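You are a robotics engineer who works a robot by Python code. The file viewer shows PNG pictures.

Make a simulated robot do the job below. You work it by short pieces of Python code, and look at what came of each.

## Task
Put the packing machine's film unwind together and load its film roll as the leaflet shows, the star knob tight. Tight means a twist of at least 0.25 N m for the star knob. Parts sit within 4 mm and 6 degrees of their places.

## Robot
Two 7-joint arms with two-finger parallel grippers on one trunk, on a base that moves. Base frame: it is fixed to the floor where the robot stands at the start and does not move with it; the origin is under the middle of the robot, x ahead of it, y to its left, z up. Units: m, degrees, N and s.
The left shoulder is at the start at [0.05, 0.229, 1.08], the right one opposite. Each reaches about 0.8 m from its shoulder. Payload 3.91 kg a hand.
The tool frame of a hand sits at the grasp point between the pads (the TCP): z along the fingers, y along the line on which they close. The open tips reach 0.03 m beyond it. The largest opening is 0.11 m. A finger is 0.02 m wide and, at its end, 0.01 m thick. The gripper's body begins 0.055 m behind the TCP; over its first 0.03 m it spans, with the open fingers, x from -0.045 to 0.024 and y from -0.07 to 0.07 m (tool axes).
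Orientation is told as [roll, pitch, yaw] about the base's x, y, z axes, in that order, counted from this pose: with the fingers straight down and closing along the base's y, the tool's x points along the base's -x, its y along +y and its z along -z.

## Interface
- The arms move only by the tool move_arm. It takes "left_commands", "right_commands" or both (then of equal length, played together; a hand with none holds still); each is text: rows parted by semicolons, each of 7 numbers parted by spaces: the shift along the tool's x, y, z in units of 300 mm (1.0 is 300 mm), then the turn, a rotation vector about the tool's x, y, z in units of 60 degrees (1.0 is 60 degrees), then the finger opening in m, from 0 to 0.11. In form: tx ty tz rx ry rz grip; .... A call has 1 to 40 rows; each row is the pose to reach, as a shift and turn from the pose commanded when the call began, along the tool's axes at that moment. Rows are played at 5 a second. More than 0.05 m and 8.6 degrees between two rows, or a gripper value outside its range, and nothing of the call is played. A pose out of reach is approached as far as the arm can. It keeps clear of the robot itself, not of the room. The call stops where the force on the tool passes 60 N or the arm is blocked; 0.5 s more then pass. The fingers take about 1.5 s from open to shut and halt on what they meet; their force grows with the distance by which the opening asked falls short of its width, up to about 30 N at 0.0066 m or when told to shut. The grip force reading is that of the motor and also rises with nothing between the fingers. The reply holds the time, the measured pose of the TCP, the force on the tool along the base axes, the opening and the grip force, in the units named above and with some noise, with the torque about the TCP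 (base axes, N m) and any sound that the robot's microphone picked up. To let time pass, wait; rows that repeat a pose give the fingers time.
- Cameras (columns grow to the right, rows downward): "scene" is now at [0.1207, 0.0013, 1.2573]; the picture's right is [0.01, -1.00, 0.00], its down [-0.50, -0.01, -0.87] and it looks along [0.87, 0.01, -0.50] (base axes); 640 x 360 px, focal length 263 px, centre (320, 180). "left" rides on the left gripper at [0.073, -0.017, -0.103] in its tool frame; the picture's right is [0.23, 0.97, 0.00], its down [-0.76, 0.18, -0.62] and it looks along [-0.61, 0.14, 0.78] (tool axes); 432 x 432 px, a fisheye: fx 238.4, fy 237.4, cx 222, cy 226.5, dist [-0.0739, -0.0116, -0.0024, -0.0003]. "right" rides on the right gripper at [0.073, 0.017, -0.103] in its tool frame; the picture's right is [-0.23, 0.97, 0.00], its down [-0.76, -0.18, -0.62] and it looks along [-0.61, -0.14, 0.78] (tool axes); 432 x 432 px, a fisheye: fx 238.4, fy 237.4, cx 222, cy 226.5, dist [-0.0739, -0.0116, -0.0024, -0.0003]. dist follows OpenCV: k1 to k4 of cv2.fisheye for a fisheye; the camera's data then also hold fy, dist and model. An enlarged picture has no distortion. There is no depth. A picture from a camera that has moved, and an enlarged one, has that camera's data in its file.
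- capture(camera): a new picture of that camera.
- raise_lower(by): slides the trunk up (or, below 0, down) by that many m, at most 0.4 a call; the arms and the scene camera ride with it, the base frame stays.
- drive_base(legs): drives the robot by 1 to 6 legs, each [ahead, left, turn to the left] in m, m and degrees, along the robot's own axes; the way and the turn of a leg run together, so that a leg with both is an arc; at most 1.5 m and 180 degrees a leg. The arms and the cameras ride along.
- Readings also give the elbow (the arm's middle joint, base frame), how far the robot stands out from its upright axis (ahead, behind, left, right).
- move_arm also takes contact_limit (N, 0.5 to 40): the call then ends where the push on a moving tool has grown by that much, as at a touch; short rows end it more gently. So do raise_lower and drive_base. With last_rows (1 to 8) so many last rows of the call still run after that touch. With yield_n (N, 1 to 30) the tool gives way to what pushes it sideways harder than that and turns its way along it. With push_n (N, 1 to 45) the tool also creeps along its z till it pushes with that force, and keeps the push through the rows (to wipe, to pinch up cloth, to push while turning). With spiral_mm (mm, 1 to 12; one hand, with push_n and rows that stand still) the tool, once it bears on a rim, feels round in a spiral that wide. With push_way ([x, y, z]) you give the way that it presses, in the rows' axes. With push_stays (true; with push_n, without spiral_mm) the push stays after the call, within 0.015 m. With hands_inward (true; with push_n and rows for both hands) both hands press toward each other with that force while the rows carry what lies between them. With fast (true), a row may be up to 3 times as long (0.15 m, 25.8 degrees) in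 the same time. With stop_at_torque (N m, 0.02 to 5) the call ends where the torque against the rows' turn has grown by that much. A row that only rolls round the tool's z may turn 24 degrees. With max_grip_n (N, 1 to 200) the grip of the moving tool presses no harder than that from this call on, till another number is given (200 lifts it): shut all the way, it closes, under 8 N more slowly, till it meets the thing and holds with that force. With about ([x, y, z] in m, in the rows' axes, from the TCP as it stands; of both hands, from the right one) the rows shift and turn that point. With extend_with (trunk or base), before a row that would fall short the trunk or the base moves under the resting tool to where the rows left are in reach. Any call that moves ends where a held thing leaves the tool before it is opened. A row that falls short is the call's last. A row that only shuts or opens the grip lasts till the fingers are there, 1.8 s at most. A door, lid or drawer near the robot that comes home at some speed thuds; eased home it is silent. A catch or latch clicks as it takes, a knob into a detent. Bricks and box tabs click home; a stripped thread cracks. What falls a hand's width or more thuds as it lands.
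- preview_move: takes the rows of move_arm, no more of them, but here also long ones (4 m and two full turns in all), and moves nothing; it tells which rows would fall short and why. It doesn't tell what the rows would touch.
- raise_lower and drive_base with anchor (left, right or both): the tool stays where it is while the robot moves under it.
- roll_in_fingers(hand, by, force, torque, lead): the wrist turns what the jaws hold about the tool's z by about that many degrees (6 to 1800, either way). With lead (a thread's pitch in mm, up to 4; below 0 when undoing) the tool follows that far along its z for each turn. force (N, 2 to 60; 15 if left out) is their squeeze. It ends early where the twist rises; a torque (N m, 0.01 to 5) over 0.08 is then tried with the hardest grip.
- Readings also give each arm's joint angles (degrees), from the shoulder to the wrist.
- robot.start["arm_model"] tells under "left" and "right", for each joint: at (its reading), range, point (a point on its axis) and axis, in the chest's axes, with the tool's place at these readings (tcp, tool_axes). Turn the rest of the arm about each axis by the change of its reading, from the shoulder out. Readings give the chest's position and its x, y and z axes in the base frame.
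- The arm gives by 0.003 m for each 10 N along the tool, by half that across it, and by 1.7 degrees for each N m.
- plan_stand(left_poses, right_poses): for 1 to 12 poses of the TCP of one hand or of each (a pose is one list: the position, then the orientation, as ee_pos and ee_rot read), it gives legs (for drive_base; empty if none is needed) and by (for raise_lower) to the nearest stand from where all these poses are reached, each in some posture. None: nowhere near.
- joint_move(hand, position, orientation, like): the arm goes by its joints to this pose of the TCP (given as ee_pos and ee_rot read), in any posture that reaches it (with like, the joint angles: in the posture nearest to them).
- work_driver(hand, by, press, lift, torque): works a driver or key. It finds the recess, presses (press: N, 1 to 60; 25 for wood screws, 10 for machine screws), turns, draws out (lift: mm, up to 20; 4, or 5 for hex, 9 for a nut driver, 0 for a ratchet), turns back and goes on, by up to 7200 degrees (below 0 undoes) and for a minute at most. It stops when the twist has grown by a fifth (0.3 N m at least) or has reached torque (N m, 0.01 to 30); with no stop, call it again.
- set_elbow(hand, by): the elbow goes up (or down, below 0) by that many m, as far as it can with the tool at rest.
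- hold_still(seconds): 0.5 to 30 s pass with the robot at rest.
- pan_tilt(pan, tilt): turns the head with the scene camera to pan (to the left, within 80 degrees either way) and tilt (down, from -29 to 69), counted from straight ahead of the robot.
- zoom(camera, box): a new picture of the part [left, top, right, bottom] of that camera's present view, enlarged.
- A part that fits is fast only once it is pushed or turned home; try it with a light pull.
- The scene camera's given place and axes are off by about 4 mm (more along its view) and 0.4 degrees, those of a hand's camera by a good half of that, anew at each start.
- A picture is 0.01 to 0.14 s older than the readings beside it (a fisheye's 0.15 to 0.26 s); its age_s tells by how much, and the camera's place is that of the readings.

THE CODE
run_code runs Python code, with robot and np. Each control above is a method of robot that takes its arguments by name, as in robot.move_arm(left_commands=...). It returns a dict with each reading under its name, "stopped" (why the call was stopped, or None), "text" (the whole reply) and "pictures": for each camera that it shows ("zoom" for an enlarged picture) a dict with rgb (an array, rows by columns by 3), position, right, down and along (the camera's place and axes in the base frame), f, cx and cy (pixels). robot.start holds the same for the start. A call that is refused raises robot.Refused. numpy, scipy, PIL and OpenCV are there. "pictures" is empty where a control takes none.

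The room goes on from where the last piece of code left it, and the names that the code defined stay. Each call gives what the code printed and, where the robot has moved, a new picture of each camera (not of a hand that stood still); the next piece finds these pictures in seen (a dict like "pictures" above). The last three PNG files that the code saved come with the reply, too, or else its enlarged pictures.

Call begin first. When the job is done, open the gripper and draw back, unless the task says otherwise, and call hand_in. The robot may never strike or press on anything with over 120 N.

Request:
begin()

```text
The code runs in /workdir/runs/start0.
clock: 0.0
left_ee_pos: [0.3885, 0.1527, 1.0765]
left_ee_rot: [0.0, -0.1, 0.1]
left_ft_force: [-0.5, 0.2, -0.6]
left_moment: [0.0, 0.0, 0.0]
left_finger_gap: 0.11
left_finger_force: 0.0
left_joint angles: [110.4, 40.8, -79.4, 107.4, -67.2, 107.3, -108.3]
left_elbow: [0.28, 0.4171, 1.1705]
right_ee_pos: [0.3329, -0.1139, 1.1615]
right_ee_rot: [0.1, 0.0, 0.0]
right_ft_force: [0.2, 0.0, 0.1]
right_moment: [0.02, -0.03, -0.02]
right_finger_gap: 0.1101
right_finger_force: 0.0
right_joint angles: [117.7, 32.2, -70.0, 103.8, -55.7, 115.2, -96.2]
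right_elbow: [0.2873, -0.3755, 1.2142]
trunk travel left (down, up): [-0.3, 0.203]
robot x, y, heading: [-0.0027, 0.0007, 0.1]
stands out: [0.433, 0.295, 0.48, 0.444]
chest position: [0.0, 0.0007, 1.0798]
chest axes: [[1.0, 0.0, 0.0], [0.0, 1.0, 0.0], [0.0, 0.0, 1.0]]
head pan, tilt: [0.8, 30.1]
at 0 s; pictures: scene, right, left
```

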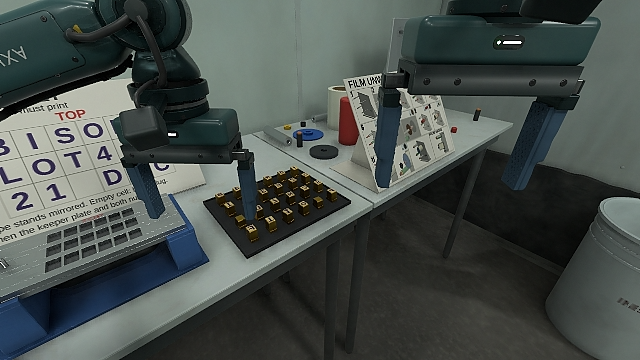

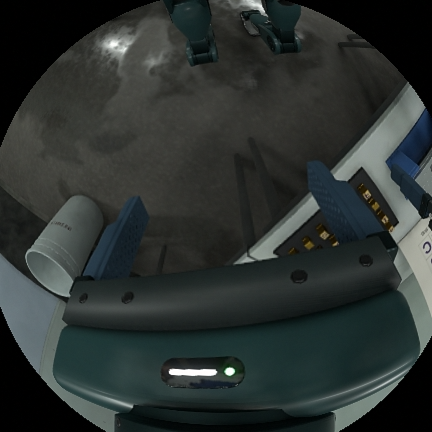

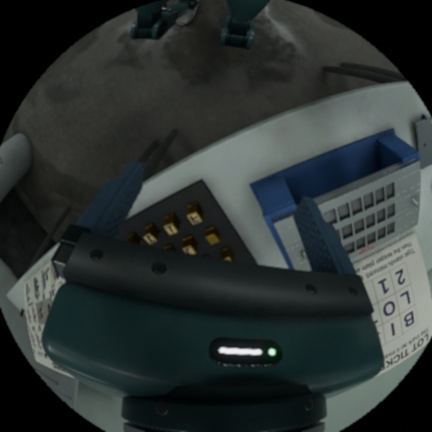

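```python
from PIL import Image
print(robot.start.keys())
print(robot.start['arm_model'])
r=robot.zoom(camera='scene',box=[250,50,520,202])
r=robot.zoom(camera='scene',box=[335,65,465,195])
```

```text
dict_keys(['stopped', 'text', 'clock', 'left_ee_pos', 'left_ee_rot', 'left_ft_force', 'left_moment', 'left_finger_gap', 'left_finger_force', 'left_joint angles', 'left_elbow', 'right_ee_pos', 'right_ee_rot', 'right_ft_force', 'right_moment', 'right_finger_gap', 'right_finger_force', 'right_joint angles', 'right_elbow', 'trunk travel left (down, up)', 'robot x, y, heading', 'stands out', 'chest position', 'chest axes', 'head pan, tilt', 'pictures', 'arm_model'])
{'left': {'at': [110.43, 40.75, -79.42, 107.42, -67.18, 107.35, -108.27], 'range': [[-66.0, 170.0], [-23.0, 147.0], [-147.0, 147.0], [2.0, 144.0], [-164.0, 164.0], [-115.0, 115.0], [-172.0, 172.0]], 'point': [[0.05, 0.1646, 0.0], [0.05, 0.229, 0.0], [0.116, 0.2897, 0.0246], [0.2808, 0.4165, 0.0899], [0.3264, 0.3375, 0.126], [0.3876, 0.1527, 0.1869], [0.3877, 0.1527, 0.1319]], 'axis': [[0.0, -1.0, 0.0], [-0.3491, 0.0, 0.9371], [-0.7099, -0.6528, -0.2644], [0.4554, -0.139, -0.8794], [-0.3002, 0.9059, -0.2987], [0.9492, 0.3148, 0.0008], [-0.0009, 0.0003, 1.0]], 'slides': [False, False, False, False, False, False, False], 'tcp': [0.3878, 0.1526, -0.0031], 'tool_axes': [[-1.0, -0.0014, -0.0009], [-0.0014, 1.0, -0.0003], [0.0009, -0.0003, -1.0]]}, 'right': {'at': [117.73, 32.19, -69.98, 103.76, -55.68, 115.16, -96.16], 'range': [[-66.0, 170.0], [-23.0, 147.0], [-147.0, 147.0], [2.0, 144.0], [-164.0, 164.0], [-115.0, 115.0], [-172.0, 172.0]], 'point': [[0.05, -0.1646, 0.0], [0.05, -0.229, 0.0], [0.1197, -0.2785, 0.0366], [0.2879, -0.3783, 0.1328], [0.3132, -0.2985, 0.184], [0.3331, -0.1151, 0.2711], [0.3331, -0.115, 0.2161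]], 'axis': [[0.0, -1.0, 0.0], [0.4653, 0.0, -0.8852], [0.7491, -0.5328, 0.3937], [-0.5986, -0.2897, 0.7468], [0.0976, 0.899, 0.427], [-0.9942, 0.1079, -0.0001], [0.0003, 0.0019, -1.0]], 'slides': [False, False, False, False, False, False, False], 'tcp': [0.3331, -0.1148, 0.0811], 'tool_axes': [[-1.0, 0.0006, -0.0003], [0.0006, 1.0, 0.0019], [0.0003, 0.0019, -1.0]]}}
at 0 s; pictures: 002_zoom.png, 003_zoom.png
```

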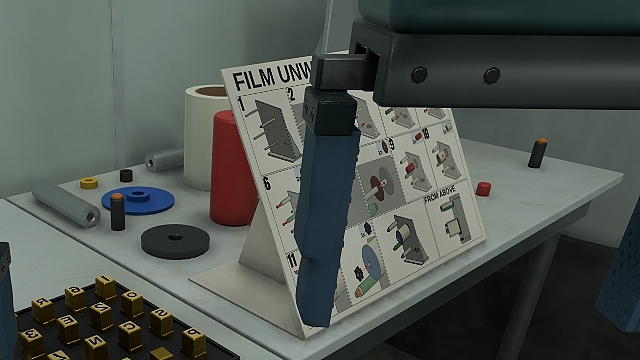

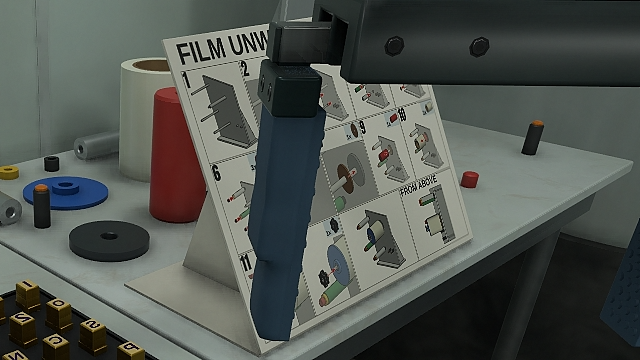

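```python
import cv2, os
from scipy.spatial.transform import Rotation as Rot
np.set_printoptions(precision=4,suppress=True)
def save(img,name):
    Image.fromarray(np.asarray(img).astype(np.uint8)).save(name)
def ray(p,u,v):
    cx,cy,f=p['cx'],p['cy'],p['f']
    if p.get('dist') is not None and p.get('model','')!='' and np.any(np.array(p['dist'])!=0):
        K=np.array([[f,0,cx],[0,p.get('fy',f),cy],[0,0,1.]])
        xy=cv2.fisheye.undistortPoints(np.array([[[u,v]]],float),K,np.array(p['dist'],float))[0,0]
        x,y=xy
    else:
        x=(u-cx)/f;y=(v-cy)/p.get('fy',f)
    d=np.array(p['right'])*x+np.array(p['down'])*y+np.array(p['along'])
    return np.array(p['position'],float),d/np.linalg.norm(d)
def onz(p,u,v,z):
    o,d=ray(p,u,v);return o+d*(z-o[2])/d[2]
s0=robot.start['pictures']['scene']
print({k:v for k,v in s0.items() if k!='rgb'})
print({k:v for k,v in robot.start['pictures']['left'].items() if k!='rgb'})
for uv in [(373,203),(512,122),(100,360),(252,133)]:
    print(uv,[onz(s0,*uv,z) for z in (0.75,0.8,0.85)])
print(onz(s0,351,358,0),onz(s0,445,260,0))
ims=[]
for pan,t in [(-70,30),(-35,30),(70,30)]:
    r=robot.pan_tilt(pan=pan,tilt=t)
    if not r['pictures']: r=robot.capture(camera='scene')
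    save(r['pictures']['scene']['rgb'],f'look{pan}.png')
robot.pan_tilt(pan=0,tilt=30)
```

```text
{'position': array([0.1207, 0.0013, 1.2573]), 'right': array([ 0.014 , -0.9999,  0.    ]), 'down': array([-0.5009, -0.007 , -0.8655]), 'along': array([ 0.8654,  0.0121, -0.501 ]), 'f': 263.0, 'cx': 320.0, 'cy': 180.0, 'age_s': 0.043}
{'position': array([0.3155, 0.136 , 1.18  ]), 'right': array([-0.2279,  0.9736, -0.0007]), 'down': array([0.7601, 0.1784, 0.6248]), 'along': array([ 0.6084,  0.1419, -0.7807]), 'f': 238.4, 'cx': 222.0, 'cy': 226.5, 'fy': 237.4, 'dist': array([-0.0739, -0.0116, -0.0024, -0.0003]), 'model': 'fisheye', 'age_s': 0.213}
(373, 203) [array([ 0.8459, -0.1658,  0.75  ]), array([ 0.7744, -0.1494,  0.8   ]), array([ 0.703 , -0.1329,  0.85  ])]
(512, 122) [array([ 1.7337, -1.1704,  0.75  ]), array([ 1.5747, -1.0549,  0.8   ]), array([ 1.4157, -0.9395,  0.85  ])]
(100, 360) [array([0.3577, 0.3928, 0.75  ]), array([0.3344, 0.3542, 0.8   ]), array([0.311 , 0.3156, 0.85  ])]
(252, 133) [array([1.5141, 0.3995, 0.75  ]), array([1.3768, 0.3603, 0.8   ]), array([1.2395, 0.321 , 0.85  ])]
[ 0.7316 -0.1265  0.    ] [ 1.3047 -0.7641  0.    ]
at 7 s; pictures: scene, look-70.png, look-35.png, look70.png
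```

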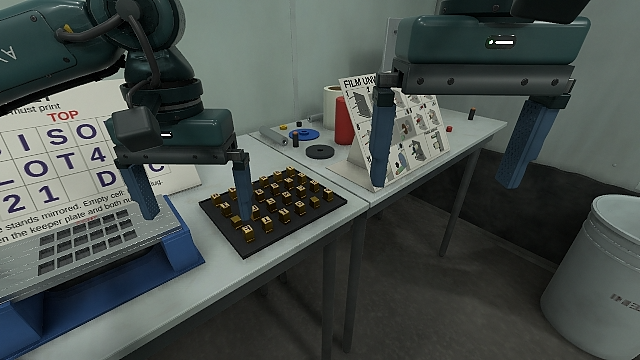

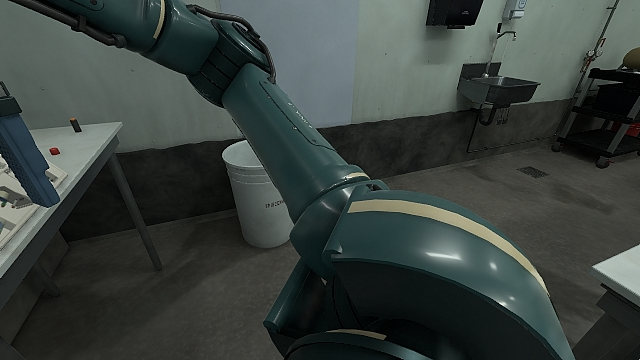

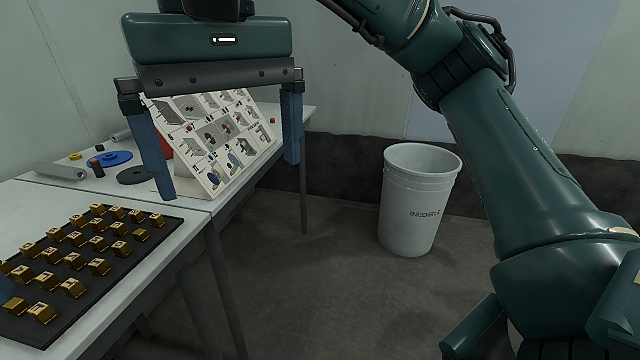

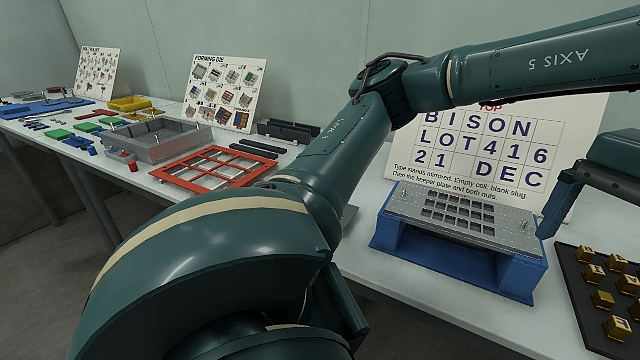

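```python
r=robot.raise_lower(by=0.18)
r=robot.drive_base(legs=[[-0.06,-0.06,0],[0,0,41.4]])
print(r['text'])
for pan,t in [(-75,45),(-45,35)]:
    r=robot.pan_tilt(pan=pan,tilt=t)
    if not r['pictures']: r=robot.capture(camera='scene')
    globals()[f'P{-pan}']=r['pictures']['scene']
    save(r['pictures']['scene']['rgb'],f'look{pan}.png')
```

```text
clock: 13.2
left_ee_pos: [0.1331, 0.3086, 1.2569]
left_ee_rot: [0.0, -0.1, 41.1]
left_ft_force: [-0.1, -1.0, 0.1]
left_moment: [0.0, -0.02, 0.03]
left_finger_gap: 0.11
left_finger_force: 0.2
left_joint angles: [110.4, 40.7, -79.3, 107.3, -67.2, 107.5, -108.2]
left_elbow: [-0.1213, 0.4403, 1.3481]
right_ee_pos: [0.2672, 0.0715, 1.3416]
right_ee_rot: [0.2, 0.0, 41.1]
right_ft_force: [0.5, 0.2, 0.3]
right_moment: [0.03, -0.01, 0.02]
right_finger_gap: 0.1101
right_finger_force: 0.1
right_joint angles: [117.6, 32.1, -69.7, 103.7, -55.7, 115.4, -96.1]
right_elbow: [0.4051, -0.1555, 1.3906]
trunk travel left (down, up): [-0.48, 0.023]
robot x, y, heading: [-0.0627, -0.0617, 41.0]
stands out: [0.433, 0.295, 0.479, 0.444]
chest position: [-0.0617, -0.0609, 1.2585]
chest axes: [[0.7549, 0.6558, 0.0], [-0.6558, 0.7549, 0.0002], [0.0001, -0.0002, 1.0]]
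head pan, tilt: [0.0, 30.1]
at 16 s; pictures: scene, right, left, look-75.png, look-45.png
```

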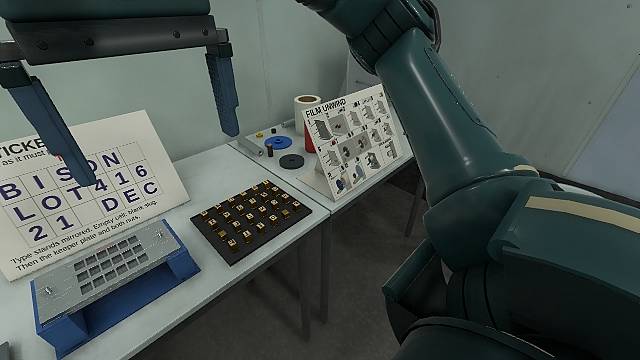

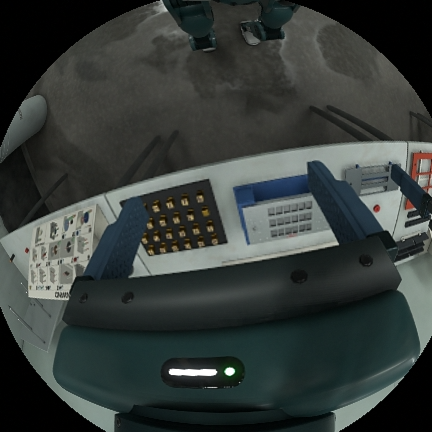

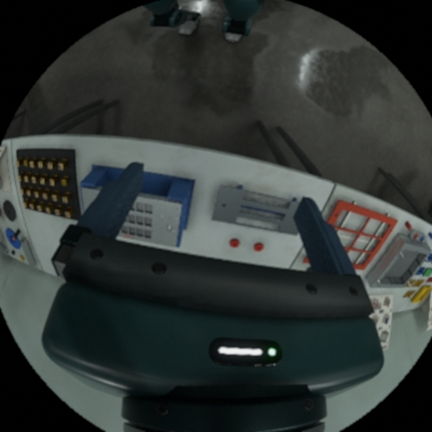

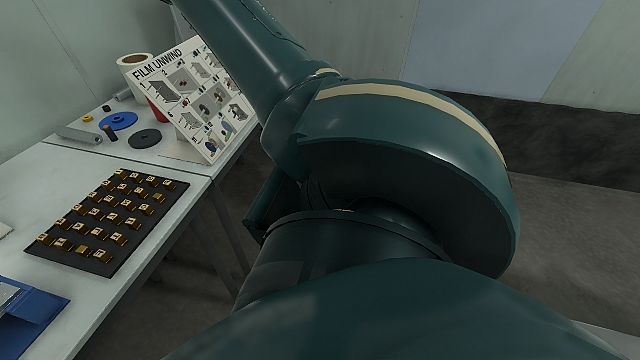

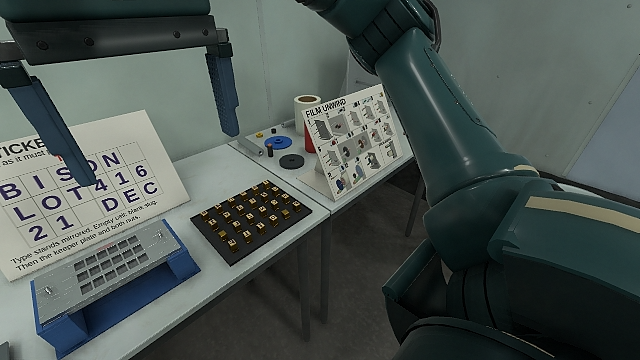

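```python
def tri(obs):
    A=np.zeros((3,3));b=np.zeros(3)
    rs=[ray(p,u,v) for p,u,v in obs]
    for o,d in rs:
        M=np.eye(3)-np.outer(d,d);A+=M;b+=M@o
    X=np.linalg.solve(A,b)
    return X,[float(np.linalg.norm(np.cross(X-o,d))) for o,d in rs]
print(tri([(s0,373,203),(P45,332,210),(P75,212,177)]))
r=robot.drive_base(legs=[[0,-0.8,0]])
print(r['text'])
r=robot.pan_tilt(pan=0,tilt=40)
```

```text
(array([ 0.6916, -0.1322,  0.8554]), [0.0026504370021007586, 0.0009620106637207138, 0.0028790144979079515])
clock: 23.9
left_ee_pos: [0.653, -0.2909, 1.2579]
left_ee_rot: [0.0, -0.1, 40.8]
left_ft_force: [0.4, -1.1, 0.4]
left_moment: [0.0, -0.02, 0.0]
left_finger_gap: 0.11
left_finger_force: 0.0
left_joint angles: [110.4, 40.7, -79.3, 107.3, -67.2, 107.5, -108.2]
left_elbow: [0.3976, -0.1617, 1.3497]
right_ee_pos: [0.7863, -0.5298, 1.3408]
right_ee_rot: [0.1, -0.1, 40.7]
right_ft_force: [1.0, 0.4, 0.1]
right_moment: [0.0, 0.01, 0.02]
right_finger_gap: 0.1101
right_finger_force: 0.0
right_joint angles: [117.6, 32.1, -69.7, 103.7, -55.7, 115.3, -96.1]
right_elbow: [0.9261, -0.7556, 1.3916]
trunk travel left (down, up): [-0.48, 0.023]
robot x, y, heading: [0.4577, -0.6616, 40.8]
stands out: [0.433, 0.295, 0.48, 0.444]
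chest position: [0.4585, -0.6593, 1.2594]
chest axes: [[0.7577, 0.6526, 0.0], [-0.6526, 0.7577, -0.0004], [-0.0003, 0.0003, 1.0]]
head pan, tilt: [-45.1, 35.1]
at 25 s; pictures: scene, right, left
```

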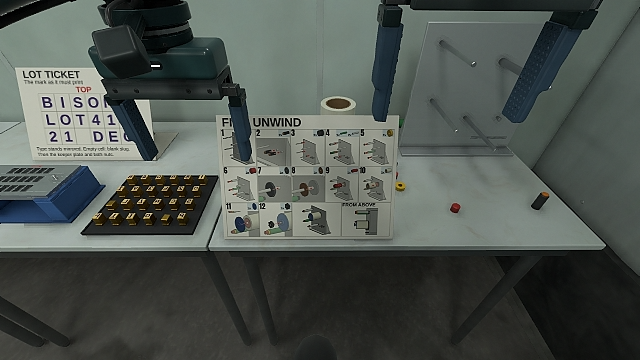

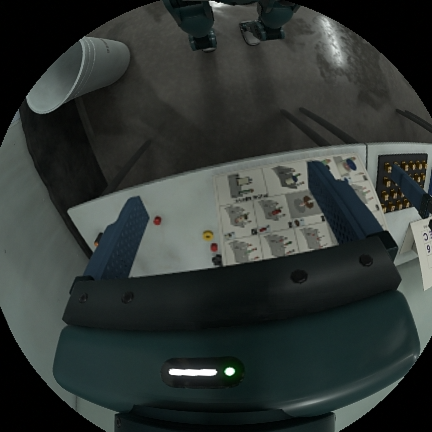

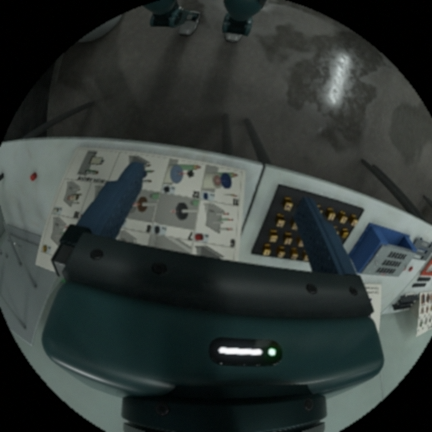

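```python
R0=np.diag([-1.,1,-1])
HD=40.8
TO=np.array([0.6916,-0.1322,0.])
TR=Rot.from_euler('z',HD,degrees=True).as_matrix()
def toT(p): return TR.T@(np.array(p,float)-TO)
def toB(p): return TR@np.array(p,float)+TO
LAST={'r':r}
def upd(r):
    LAST['r']=r;return r
def poseB(h,r=None):
    r=r or LAST['r']
    return np.array(r[h+'_ee_pos'],float),Rot.from_euler('xyz',r[h+'_ee_rot'],degrees=True).as_matrix()@R0
def pose(h,r=None):
    p,R=poseB(h,r);return toT(p),TR.T@R
def RT(roll=0,pitch=0,yaw=0): return Rot.from_euler('xyz',[roll,pitch,yaw],degrees=True).as_matrix()@R0
def eul(R): return Rot.from_matrix(R@R0).as_euler('xyz',degrees=True)
def eulB(R): return eul(TR@R)
GRIP={'left':0.11,'right':0.11}
def mkrows(h,wps,step=0.04,astep=7.5,hold=0,start=None):
    p0,Rr=start or pose(h)
    rows=[];pp,Rp,gp=p0,Rr,GRIP[h]
    for w in wps:
        p=np.array(w[0],float) if w[0] is not None else pp
        R=w[1] if len(w)>1 and w[1] is not None else Rp
        g=w[2] if len(w)>2 and w[2] is not None else gp
        rv=Rot.from_matrix(Rp.T@R).as_rotvec()
        n=int(max(1,np.ceil(np.linalg.norm(p-pp)/step),np.ceil(np.degrees(np.linalg.norm(rv))/astep)))
        for i in range(1,n+1):
            pi=pp+(p-pp)*i/n;Ri=Rp@Rot.from_rotvec(rv*i/n).as_matrix()
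            rows.append(list(Rr.T@(pi-p0)/0.3)+list(np.degrees(Rot.from_matrix(Rr.T@Ri).as_rotvec())/60)+[g])
        pp,Rp,gp=p,R,g
    rows+= [rows[-1]]*hold
    return rows
def fmt(rows): return '; '.join(' '.join(f'{x:.5f}' for x in r) for r in rows)
def st(h,r=None):
    r=r or LAST['r']
    p,R=pose(h,r)
    print(h,'p',p,'rpy',np.round(eul(R),1),'F',np.round(TR.T@np.array(r[h+'_ft_force']),1),'M',np.round(TR.T@np.array(r[h+'_moment']),2),'gap',r[h+'_finger_gap'],'gf',r[h+'_finger_force'],'J',r[h+'_joint angles'],'el',np.round(toT(r[h+'_elbow']),2),'stop',r['stopped'])
    ex=[l for l in r['text'].split('\n') if not any(l.startswith(k) for k in ('clock','left_','right_','trunk travel','robot x','stands out','chest','head pan'))]
    if ex: print('   ',ex)
def mv(h,wps,step=0.04,astep=7.5,hold=0,quiet=False,**kw):
    rows=mkrows(h,wps,step,astep,hold)
    r=upd(robot.move_arm(**{h+'_commands':fmt(rows)},**kw));GRIP[h]=rows[-1][6]
    if not quiet or r['stopped']: st(h)
    return r
def pv(h,wps,step=0.1,astep=20):
    rows=mkrows(h,wps,step,astep)
    r=robot.preview_move(**{h+'_commands':fmt(rows)});print(r['text']);return r
def basep():
    x,y,hd=LAST['r']['robot x, y, heading'];return toT([x,y,0])[:2],hd-HD
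def onzT(p,u,v,z): return toT(onz(p,u,v,z))
def triT(obs):
    X,e=tri(obs);return toT(X),np.round(e,4)
def zoom(cam,box,name=None):
    r=robot.zoom(camera=cam,box=[float(b) for b in box]);p=r['pictures']['zoom']
    if name: save(p['rgb'],name)
    return p
print(basep());st('left');st('right')
mv('left',[([-0.25,-0.0,1.25],RT())])
mv('right',[([-0.25,-0.62,1.25],RT())])
z=zoom('scene',[210,108,405,245])
```

```text
(array([-0.523 , -0.2481]), 0.0)
left p [-0.1329 -0.0955  1.2579] rpy [-0.  -0.1 -0. ] F [-0.  -0.4  0. ] M [-0.03 -0.03  0.03] gap 0.11 gf 0.1 J [110.4, 40.7, -79.3, 107.3, -67.2, 107.5, -108.2] el [-0.24  0.17  1.35] stop None
right p [-0.1882 -0.3634  1.3407] rpy [ 0.1 -0.1 -0.1] F [0.  0.8 0.7] M [-0.    0.01  0.02] gap 0.1101 gf 0.1 J [117.6, 32.1, -69.7, 103.7, -55.7, 115.3, -96.1] el [-0.23 -0.63  1.39] stop None
left p [-0.25   -0.0003  1.2481] rpy [-0.1 -0.2 -0. ] F [-0.1 -0.2  0.2] M [0.02 0.01 0.02] gap 0.11 gf 0.0 J [120.2, 67.8, -80.3, 132.3, -54.8, 108.5, -108.5] el [-0.36  0.26  1.33] stop None
    ["left joints allow a turn about the tool's z of: [60.0, -290.0]"]
right p [-0.2459 -0.6069  1.2525] rpy [ 0.1 -0.1 -0.1] F [-0.7 -0.4  0.1] M [-0.02 -0.02 -0.03] gap 0.1101 gf 0.1 J [165.9, 83.8, -128.5, 124.7, -61.4, 115.7, -135.0] el [-0.45 -0.78  1.3 ] stop None
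    ['right hand out of reach, approached as far as the arm can: row 7 (row 7: joint 1, 6 at its end (1 is at the shoulder); short by 0.012 m and 0.0 degrees)', "right joints allow a turn about the tool's z of: [300.0, -30.0]"]
at 29 s; pictures: scene, right, left, 024_zoom.png
```

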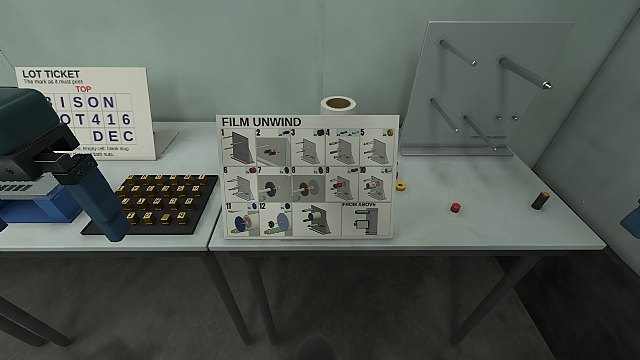

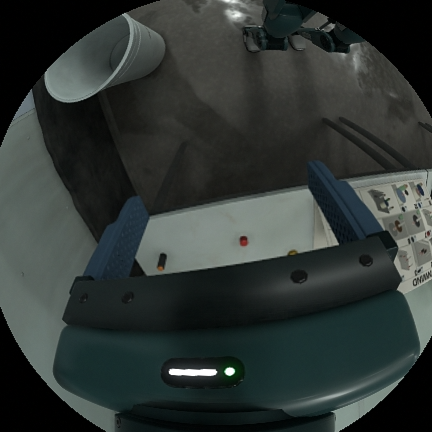

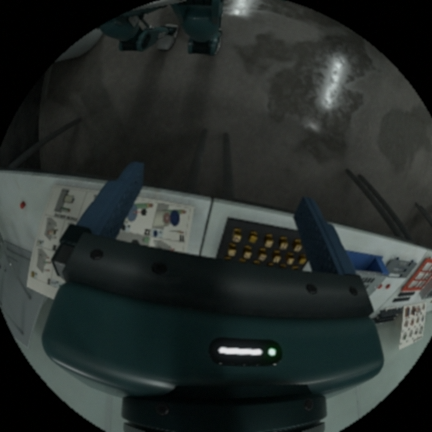

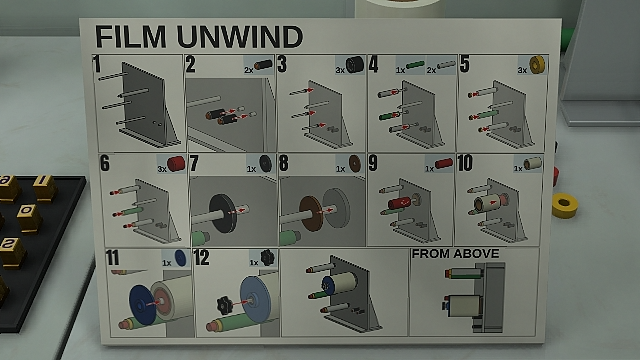

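```python
SA=seen['scene']
upd(robot.raise_lower(by=-0.24))
upd(robot.drive_base(legs=[[0.08,0,0]]))
upd(robot.pan_tilt(pan=0,tilt=28))
print(LAST['r']['text'])
```

```text
clock: 34.9
left_ee_pos: [0.5633, -0.2438, 1.0088]
left_ee_rot: [0.0, -0.1, 40.8]
left_ft_force: [0.6, -0.5, 0.1]
left_moment: [0.01, -0.01, 0.0]
left_finger_gap: 0.11
left_finger_force: 0.0
left_joint angles: [121.1, 67.7, -81.6, 132.3, -54.9, 108.1, -108.7]
left_elbow: [0.3103, -0.1154, 1.0958]
right_ee_pos: [0.9624, -0.7005, 1.0119]
right_ee_rot: [0.1, -0.1, 40.7]
right_ft_force: [-0.1, -0.3, -0.2]
right_moment: [0.02, -0.05, 0.01]
right_finger_gap: 0.1101
right_finger_force: 0.0
right_joint angles: [169.1, 83.8, -132.4, 125.2, -61.7, 115.0, -135.2]
right_elbow: [0.926, -0.9645, 1.0662]
trunk travel left (down, up): [-0.242, 0.261]
robot x, y, heading: [0.5185, -0.6067, 40.8]
stands out: [0.323, 0.295, 0.57, 0.601]
chest position: [0.519, -0.6082, 1.0219]
chest axes: [[0.7577, 0.6526, 0.0], [-0.6526, 0.7577, 0.0], [0.0, 0.0, 1.0]]
head pan, tilt: [-0.1, 28.1]
at 35 s; pictures: scene, right, left
```

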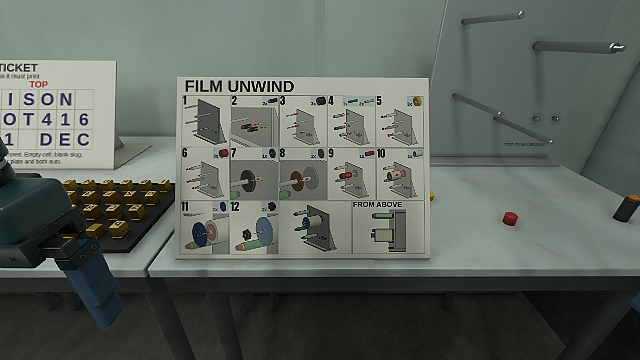

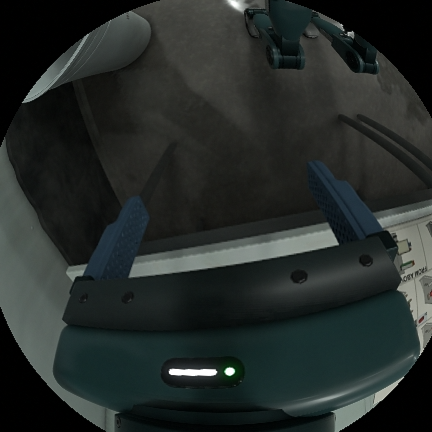

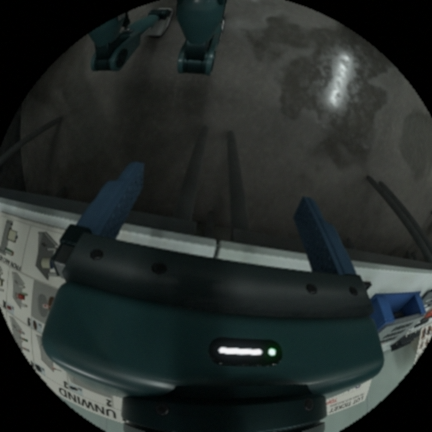

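```python
SB=seen['scene']
def tile(ims,ncol,name):
    ims=[np.asarray(i) for i in ims]
    h=max(i.shape[0] for i in ims);w=max(i.shape[1] for i in ims)
    nr=(len(ims)+ncol-1)//ncol
    out=np.zeros((nr*h,ncol*w,3),np.uint8)
    for k,i in enumerate(ims):
        out[(k//ncol)*h:(k//ncol)*h+i.shape[0],(k%ncol)*w:(k%ncol)*w+i.shape[1]]=i
    save(out,name)
for j,(y0,y1) in enumerate([(92,148),(145,201),(198,254)]):
    ims=[zoom('scene',[x0,y0,x0+100,y1])['rgb'] for x0 in (179,277,326)]
    ims=[cv2.resize(i,None,fx=1.3,fy=1.3,interpolation=cv2.INTER_CUBIC) for i in ims]
    tile(ims,2,f'leaf{j}.png')
```

```text
at 35 s; pictures: leaf0.png, leaf1.png, leaf2.png
```

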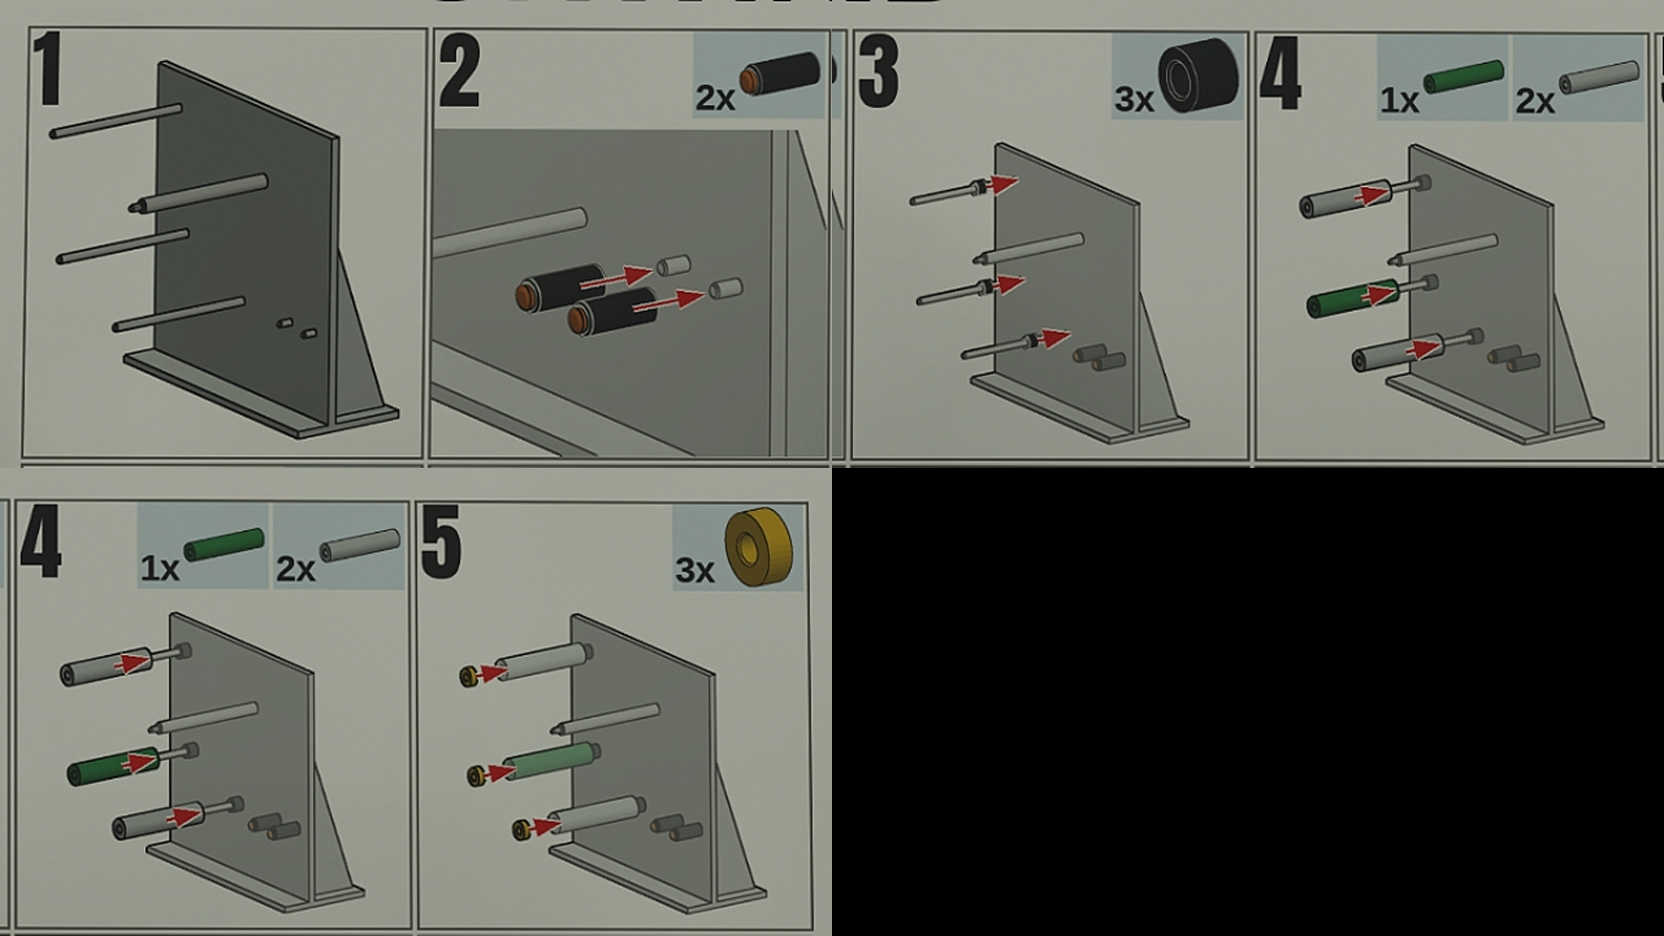

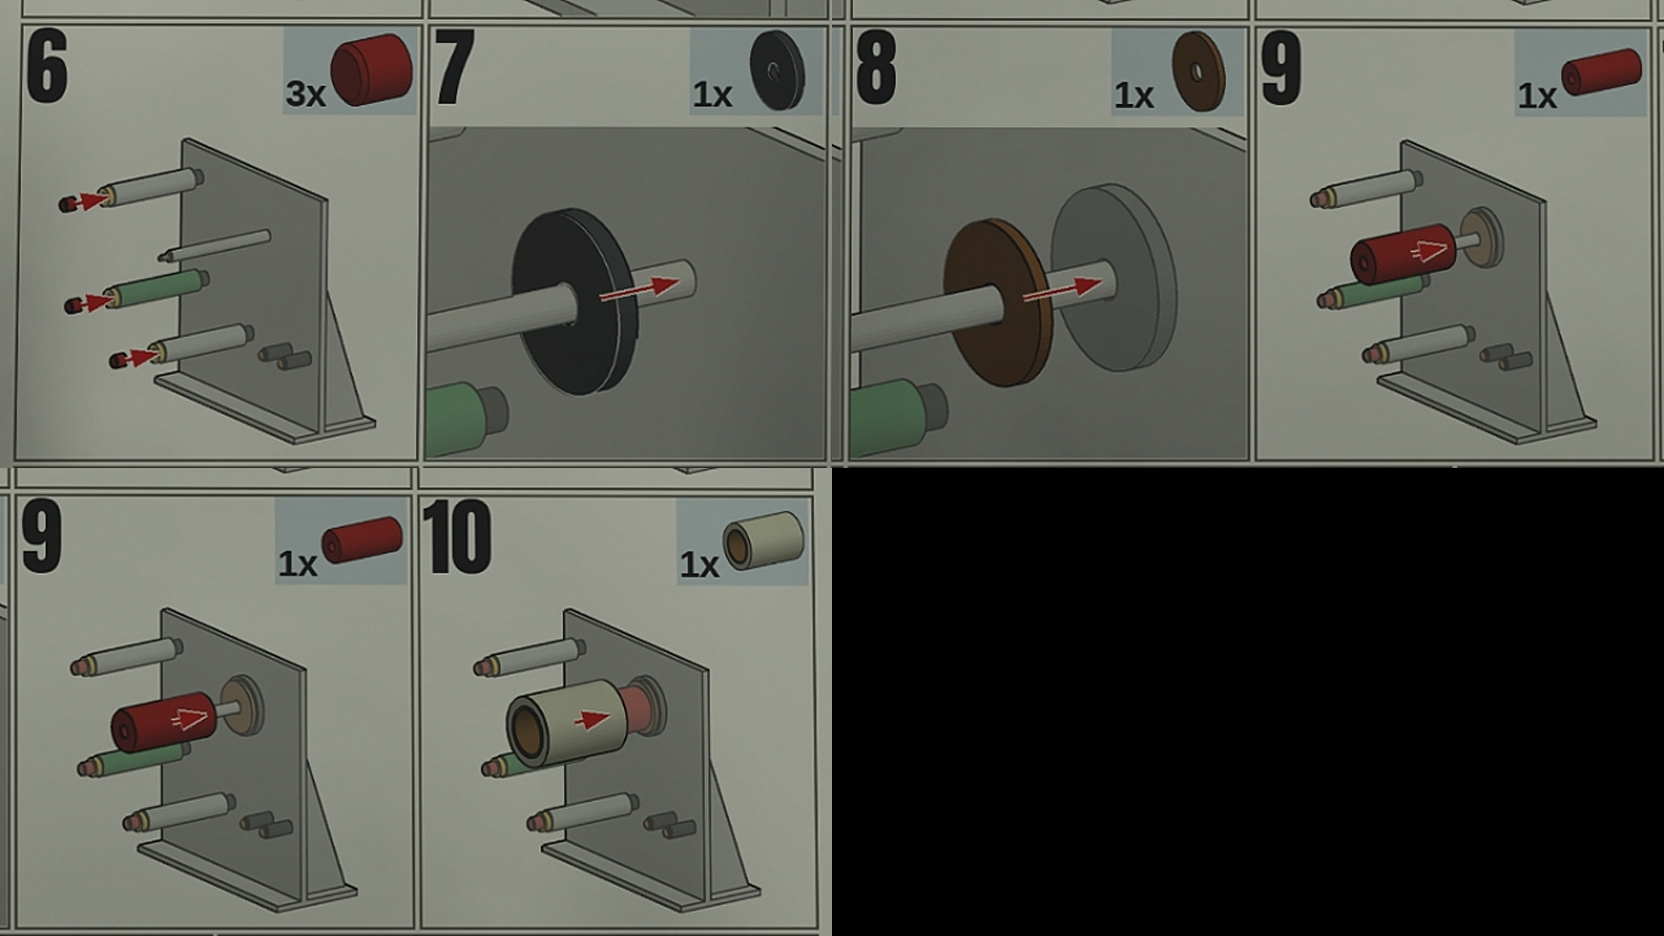

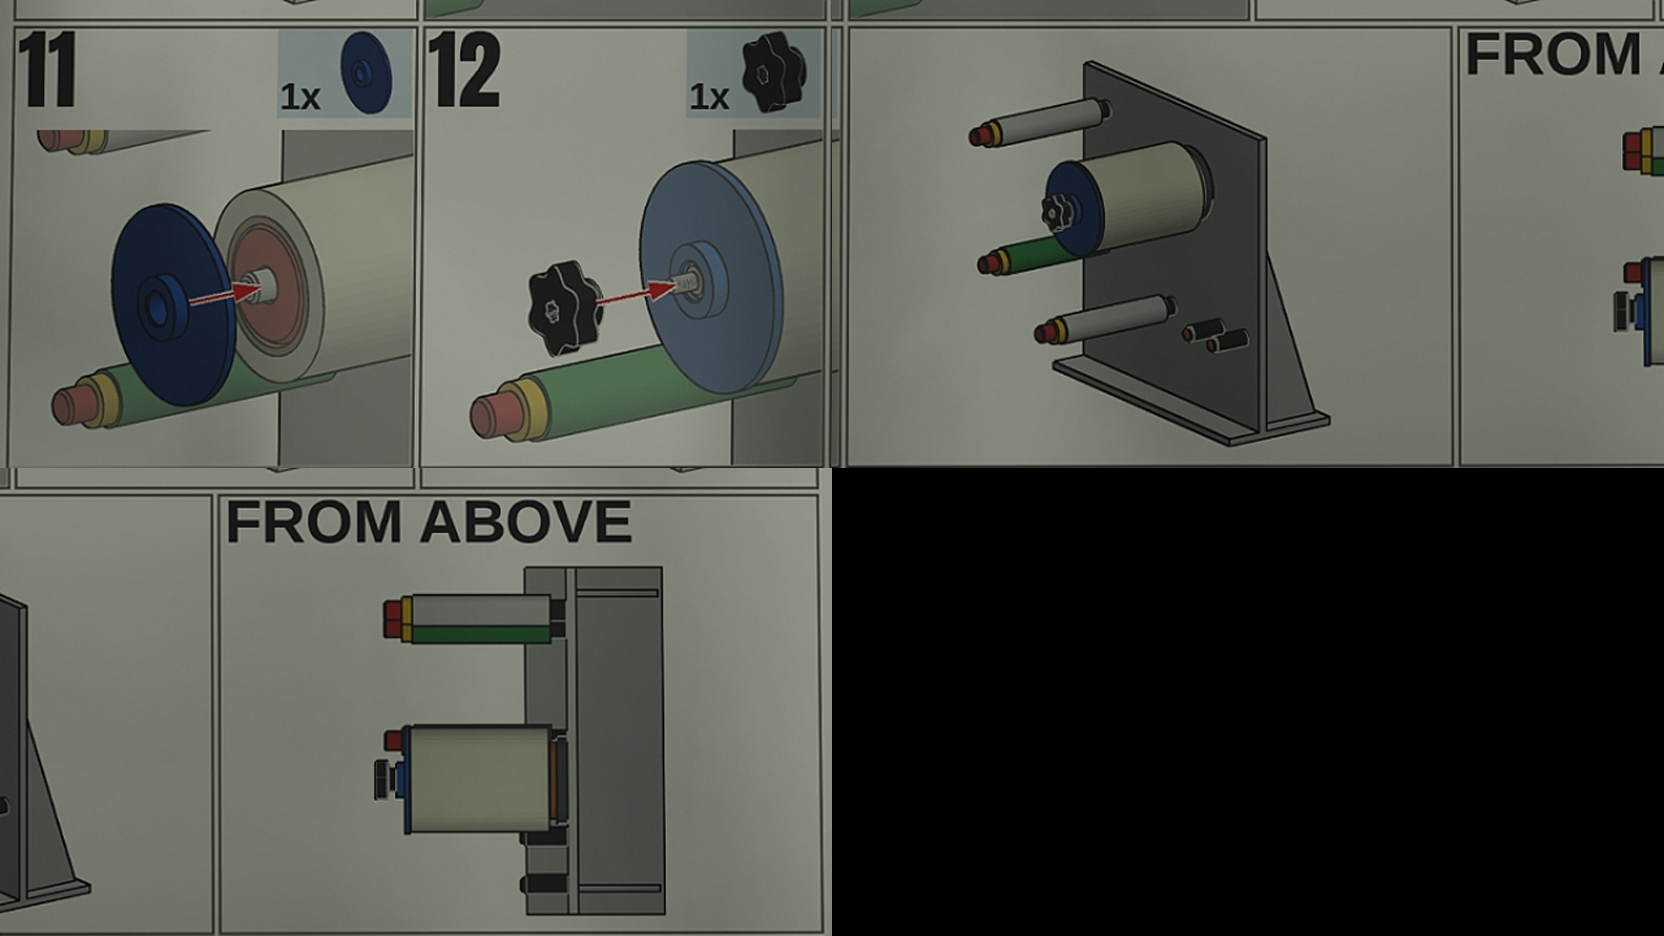

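```python
upd(robot.raise_lower(by=0.25))
mv('right',[([-0.08,-0.42,1.28],RT())])
r=upd(robot.pan_tilt(pan=-45,tilt=35))
SC=robot.capture(camera='scene')['pictures']['scene']
print(r['text'])
save(SC['rgb'],'sc.png')
for uv in [(95,50),(60,18),(150,30)]:
    print(onzT(seen['right'],*uv,0))
```

```text
right p [-0.0805 -0.4212  1.2785] rpy [ 0.1 -0.1 -0.1] F [ 0.4 -0.  -0.9] M [ 0.04 -0.02  0.01] gap 0.1101 gf 0.1 J [142.9, 43.0, -115.0, 112.6, -50.9, 89.7, -119.0] el [-0.24 -0.67  1.46] stop None
    ["right joints allow a turn about the tool's z of: [310.0, -60.0]"]
clock: 41.8
left_ee_pos: [0.5641, -0.2429, 1.2588]
left_ee_rot: [0.0, -0.1, 40.8]
left_ft_force: [-0.5, 0.7, 0.2]
left_moment: [0.03, 0.03, -0.02]
left_finger_gap: 0.11
left_finger_force: 0.1
left_joint angles: [120.7, 67.7, -81.1, 132.2, -54.9, 108.3, -108.6]
left_elbow: [0.3118, -0.1156, 1.3463]
right_ee_pos: [0.9059, -0.5034, 1.2787]
right_ee_rot: [0.1, -0.1, 40.7]
right_ft_force: [-0.5, -0.4, 0.6]
right_moment: [-0.01, 0.0, 0.02]
right_finger_gap: 0.1101
right_finger_force: 0.1
right_joint angles: [142.9, 43.1, -115.0, 112.6, -50.9, 89.7, -119.1]
right_elbow: [0.9507, -0.8023, 1.4573]
trunk travel left (down, up): [-0.492, 0.011]
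robot x, y, heading: [0.5185, -0.6067, 40.8]
stands out: [0.406, 0.295, 0.57, 0.496]
chest position: [0.5194, -0.6083, 1.2706]
chest axes: [[0.7577, 0.6526, 0.0], [-0.6526, 0.7577, 0.0], [0.0, 0.0, 1.0]]
head pan, tilt: [-44.9, 34.9]
[-0.6461 -1.1535  0.    ]
[-1.5705 -1.4974  0.    ]
[-0.5991 -0.8466  0.    ]
at 42 s; pictures: scene, right, left, sc.png
```

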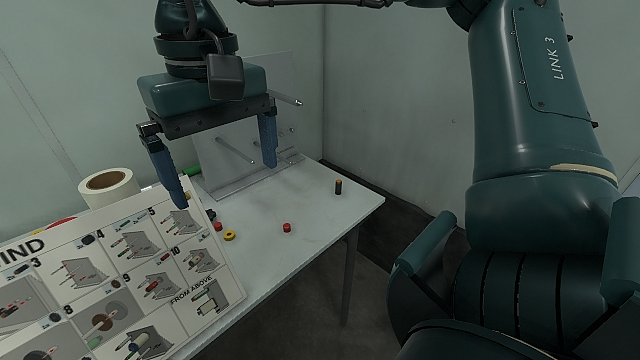

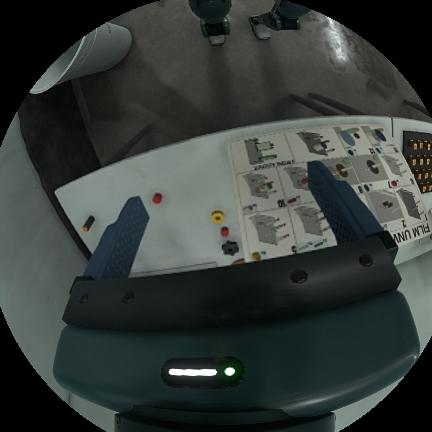

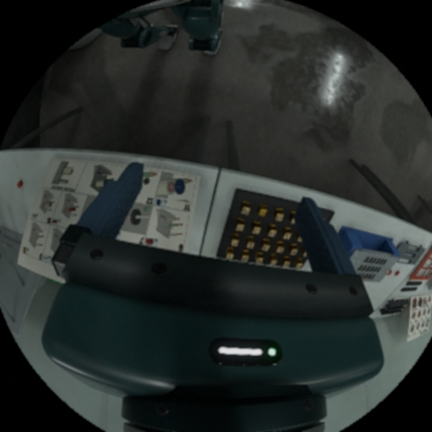

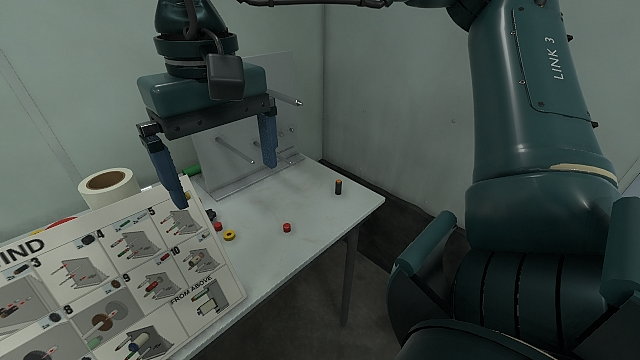

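```python
print('table R corner',triT([(SA,607,249),(SC,385,199)]))
print('leaflet TL',triT([(SA,216,115),(SB,178,77)]))
print('leaflet TR',triT([(SA,399,115),(SB,429,79),(SC,189,174)]))
print('leaflet BR',triT([(SA,393,239),(SB,430,259),(SC,246,295)]))
print('leaflet BL',triT([(SA,224,239),(SB,176,259)]))
print('spindle tip',triT([(SA,547,85),(SB,619,48),(SC,299,102)]))
print('spindle base',triT([(SA,503,62),(SB,536,46)]))
print('shaft1 tip',triT([(SA,474,63),(SB,522,15)]),triT([(SA,443,43),(SB,465,21)]))
print('shaft2 tip',triT([(SA,457,130),(SB,499,113),(SC,253,162)]),triT([(SA,433,100),(SB,456,96)]))
print('shaft3 tip',triT([(SA,495,149),(SB,549,141)]),triT([(SA,466,117),(SB,497,118)]))
print('studs',triT([(SA,501,118),(SB,537,119)]),triT([(SA,516,118),(SB,556,119)]))
print('cap',triT([(SA,455,206),(SB,511,215),(SC,287,225)]))
print('wall',onzT(SC,455,260,0),onzT(SC,365,250,0),onzT(SC,400,275,0))
print('frame TL',onzT(SA,428,22,1.25),onzT(SA,574,22,1.25), onzT(SA,512,155,0.86))
print('bin',[onzT(s0,*uv,0) for uv in [(545,300),(560,335),(600,358)]],[onzT(s0,*uv,0.55) for uv in [(597,205),(615,197),(620,240)]])
print(basep())
```

```text
table R corner (array([ 0.0354, -1.055 ,  0.7946]), array([0.0023, 0.0023]))
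leaflet TL (array([ 0.1493, -0.0118,  1.1474]), array([0.0001, 0.0001]))
leaflet TR (array([ 0.1597, -0.4355,  1.1424]), array([0.0028, 0.0006, 0.0024]))
leaflet BR (array([ 0.0182, -0.4372,  0.8675]), array([0.003 , 0.0019, 0.004 ]))
leaflet BL (array([ 0.0102, -0.0048,  0.8751]), array([0.0005, 0.0005]))
spindle tip (array([ 0.2237, -0.7978,  1.1894]), array([0.0032, 0.0034, 0.0028]))
spindle base (array([ 0.4085, -0.7856,  1.1883]), array([0.0019, 0.0019]))
shaft1 tip (array([ 0.2149, -0.5965,  1.2403]), array([0.0014, 0.0014])) (array([ 0.3986, -0.5904,  1.2409]), array([0.0011, 0.0011]))
shaft2 tip (array([ 0.2195, -0.6168,  1.0693]), array([0.0008, 0.0011, 0.0013])) (array([ 0.4164, -0.618 ,  1.0678]), array([0.0005, 0.0005]))
shaft3 tip (array([ 0.2166, -0.7414,  1.0102]), array([0.0008, 0.0008])) (array([ 0.4133, -0.7458,  1.0087]), array([0.0009, 0.0009]))
studs (array([ 0.4202, -0.8685,  1.0028]), array([0.0017, 0.0017])) (array([ 0.4164, -0.9181,  1.0042]), array([0.0008, 0.0008]))
cap (array([ 0.1134, -0.6325,  0.8901]), array([0.0046, 0.0012, 0.0035]))
wall [-0.183  -1.7485  0.    ] [ 0.2926 -1.3917  0.    ] [ 0.0151 -1.3871  0.    ]
frame TL [ 0.6567 -0.6291  1.25  ] [ 0.6557 -1.1419  1.25  ] [ 0.4029 -0.9654  0.86  ]
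bin [array([-0.4319, -1.0202,  0.    ]), array([-0.5311, -0.851 ,  0.    ]), array([-0.6701, -0.8609,  0.    ])] [array([-0.4061, -1.1418,  0.55  ]), array([-0.45  , -1.2972,  0.55  ]), array([-0.5047, -0.8998,  0.55  ])]
(array([-0.4411, -0.2461]), 0.0)
at 42 s; pictures: none, as the robot has not moved
```

```python
def cap(c): return robot.capture(camera=c)['pictures'][c]
mv('right',[([-0.12,-0.55,1.28],RT(0,35,0))])
A=cap('right');save(cv2.resize(A['rgb'],None,fx=2,fy=2,interpolation=cv2.INTER_CUBIC),'a.png')
```

```text
right p [-0.1229 -0.5509  1.2813] rpy [ 0.2 35.2  0.2] F [-0.4  0.3 -0.6] M [-0.01 -0.03 -0.01] gap 0.1101 gf 0.2 J [149.3, 49.9, -139.1, 100.8, -35.5, 115.3, -142.1] el [-0.27 -0.71  1.45] stop None
    ["right joints allow a turn about the tool's z of: [310.0, -30.0]"]
at 43 s; pictures: scene, right, a.png
```

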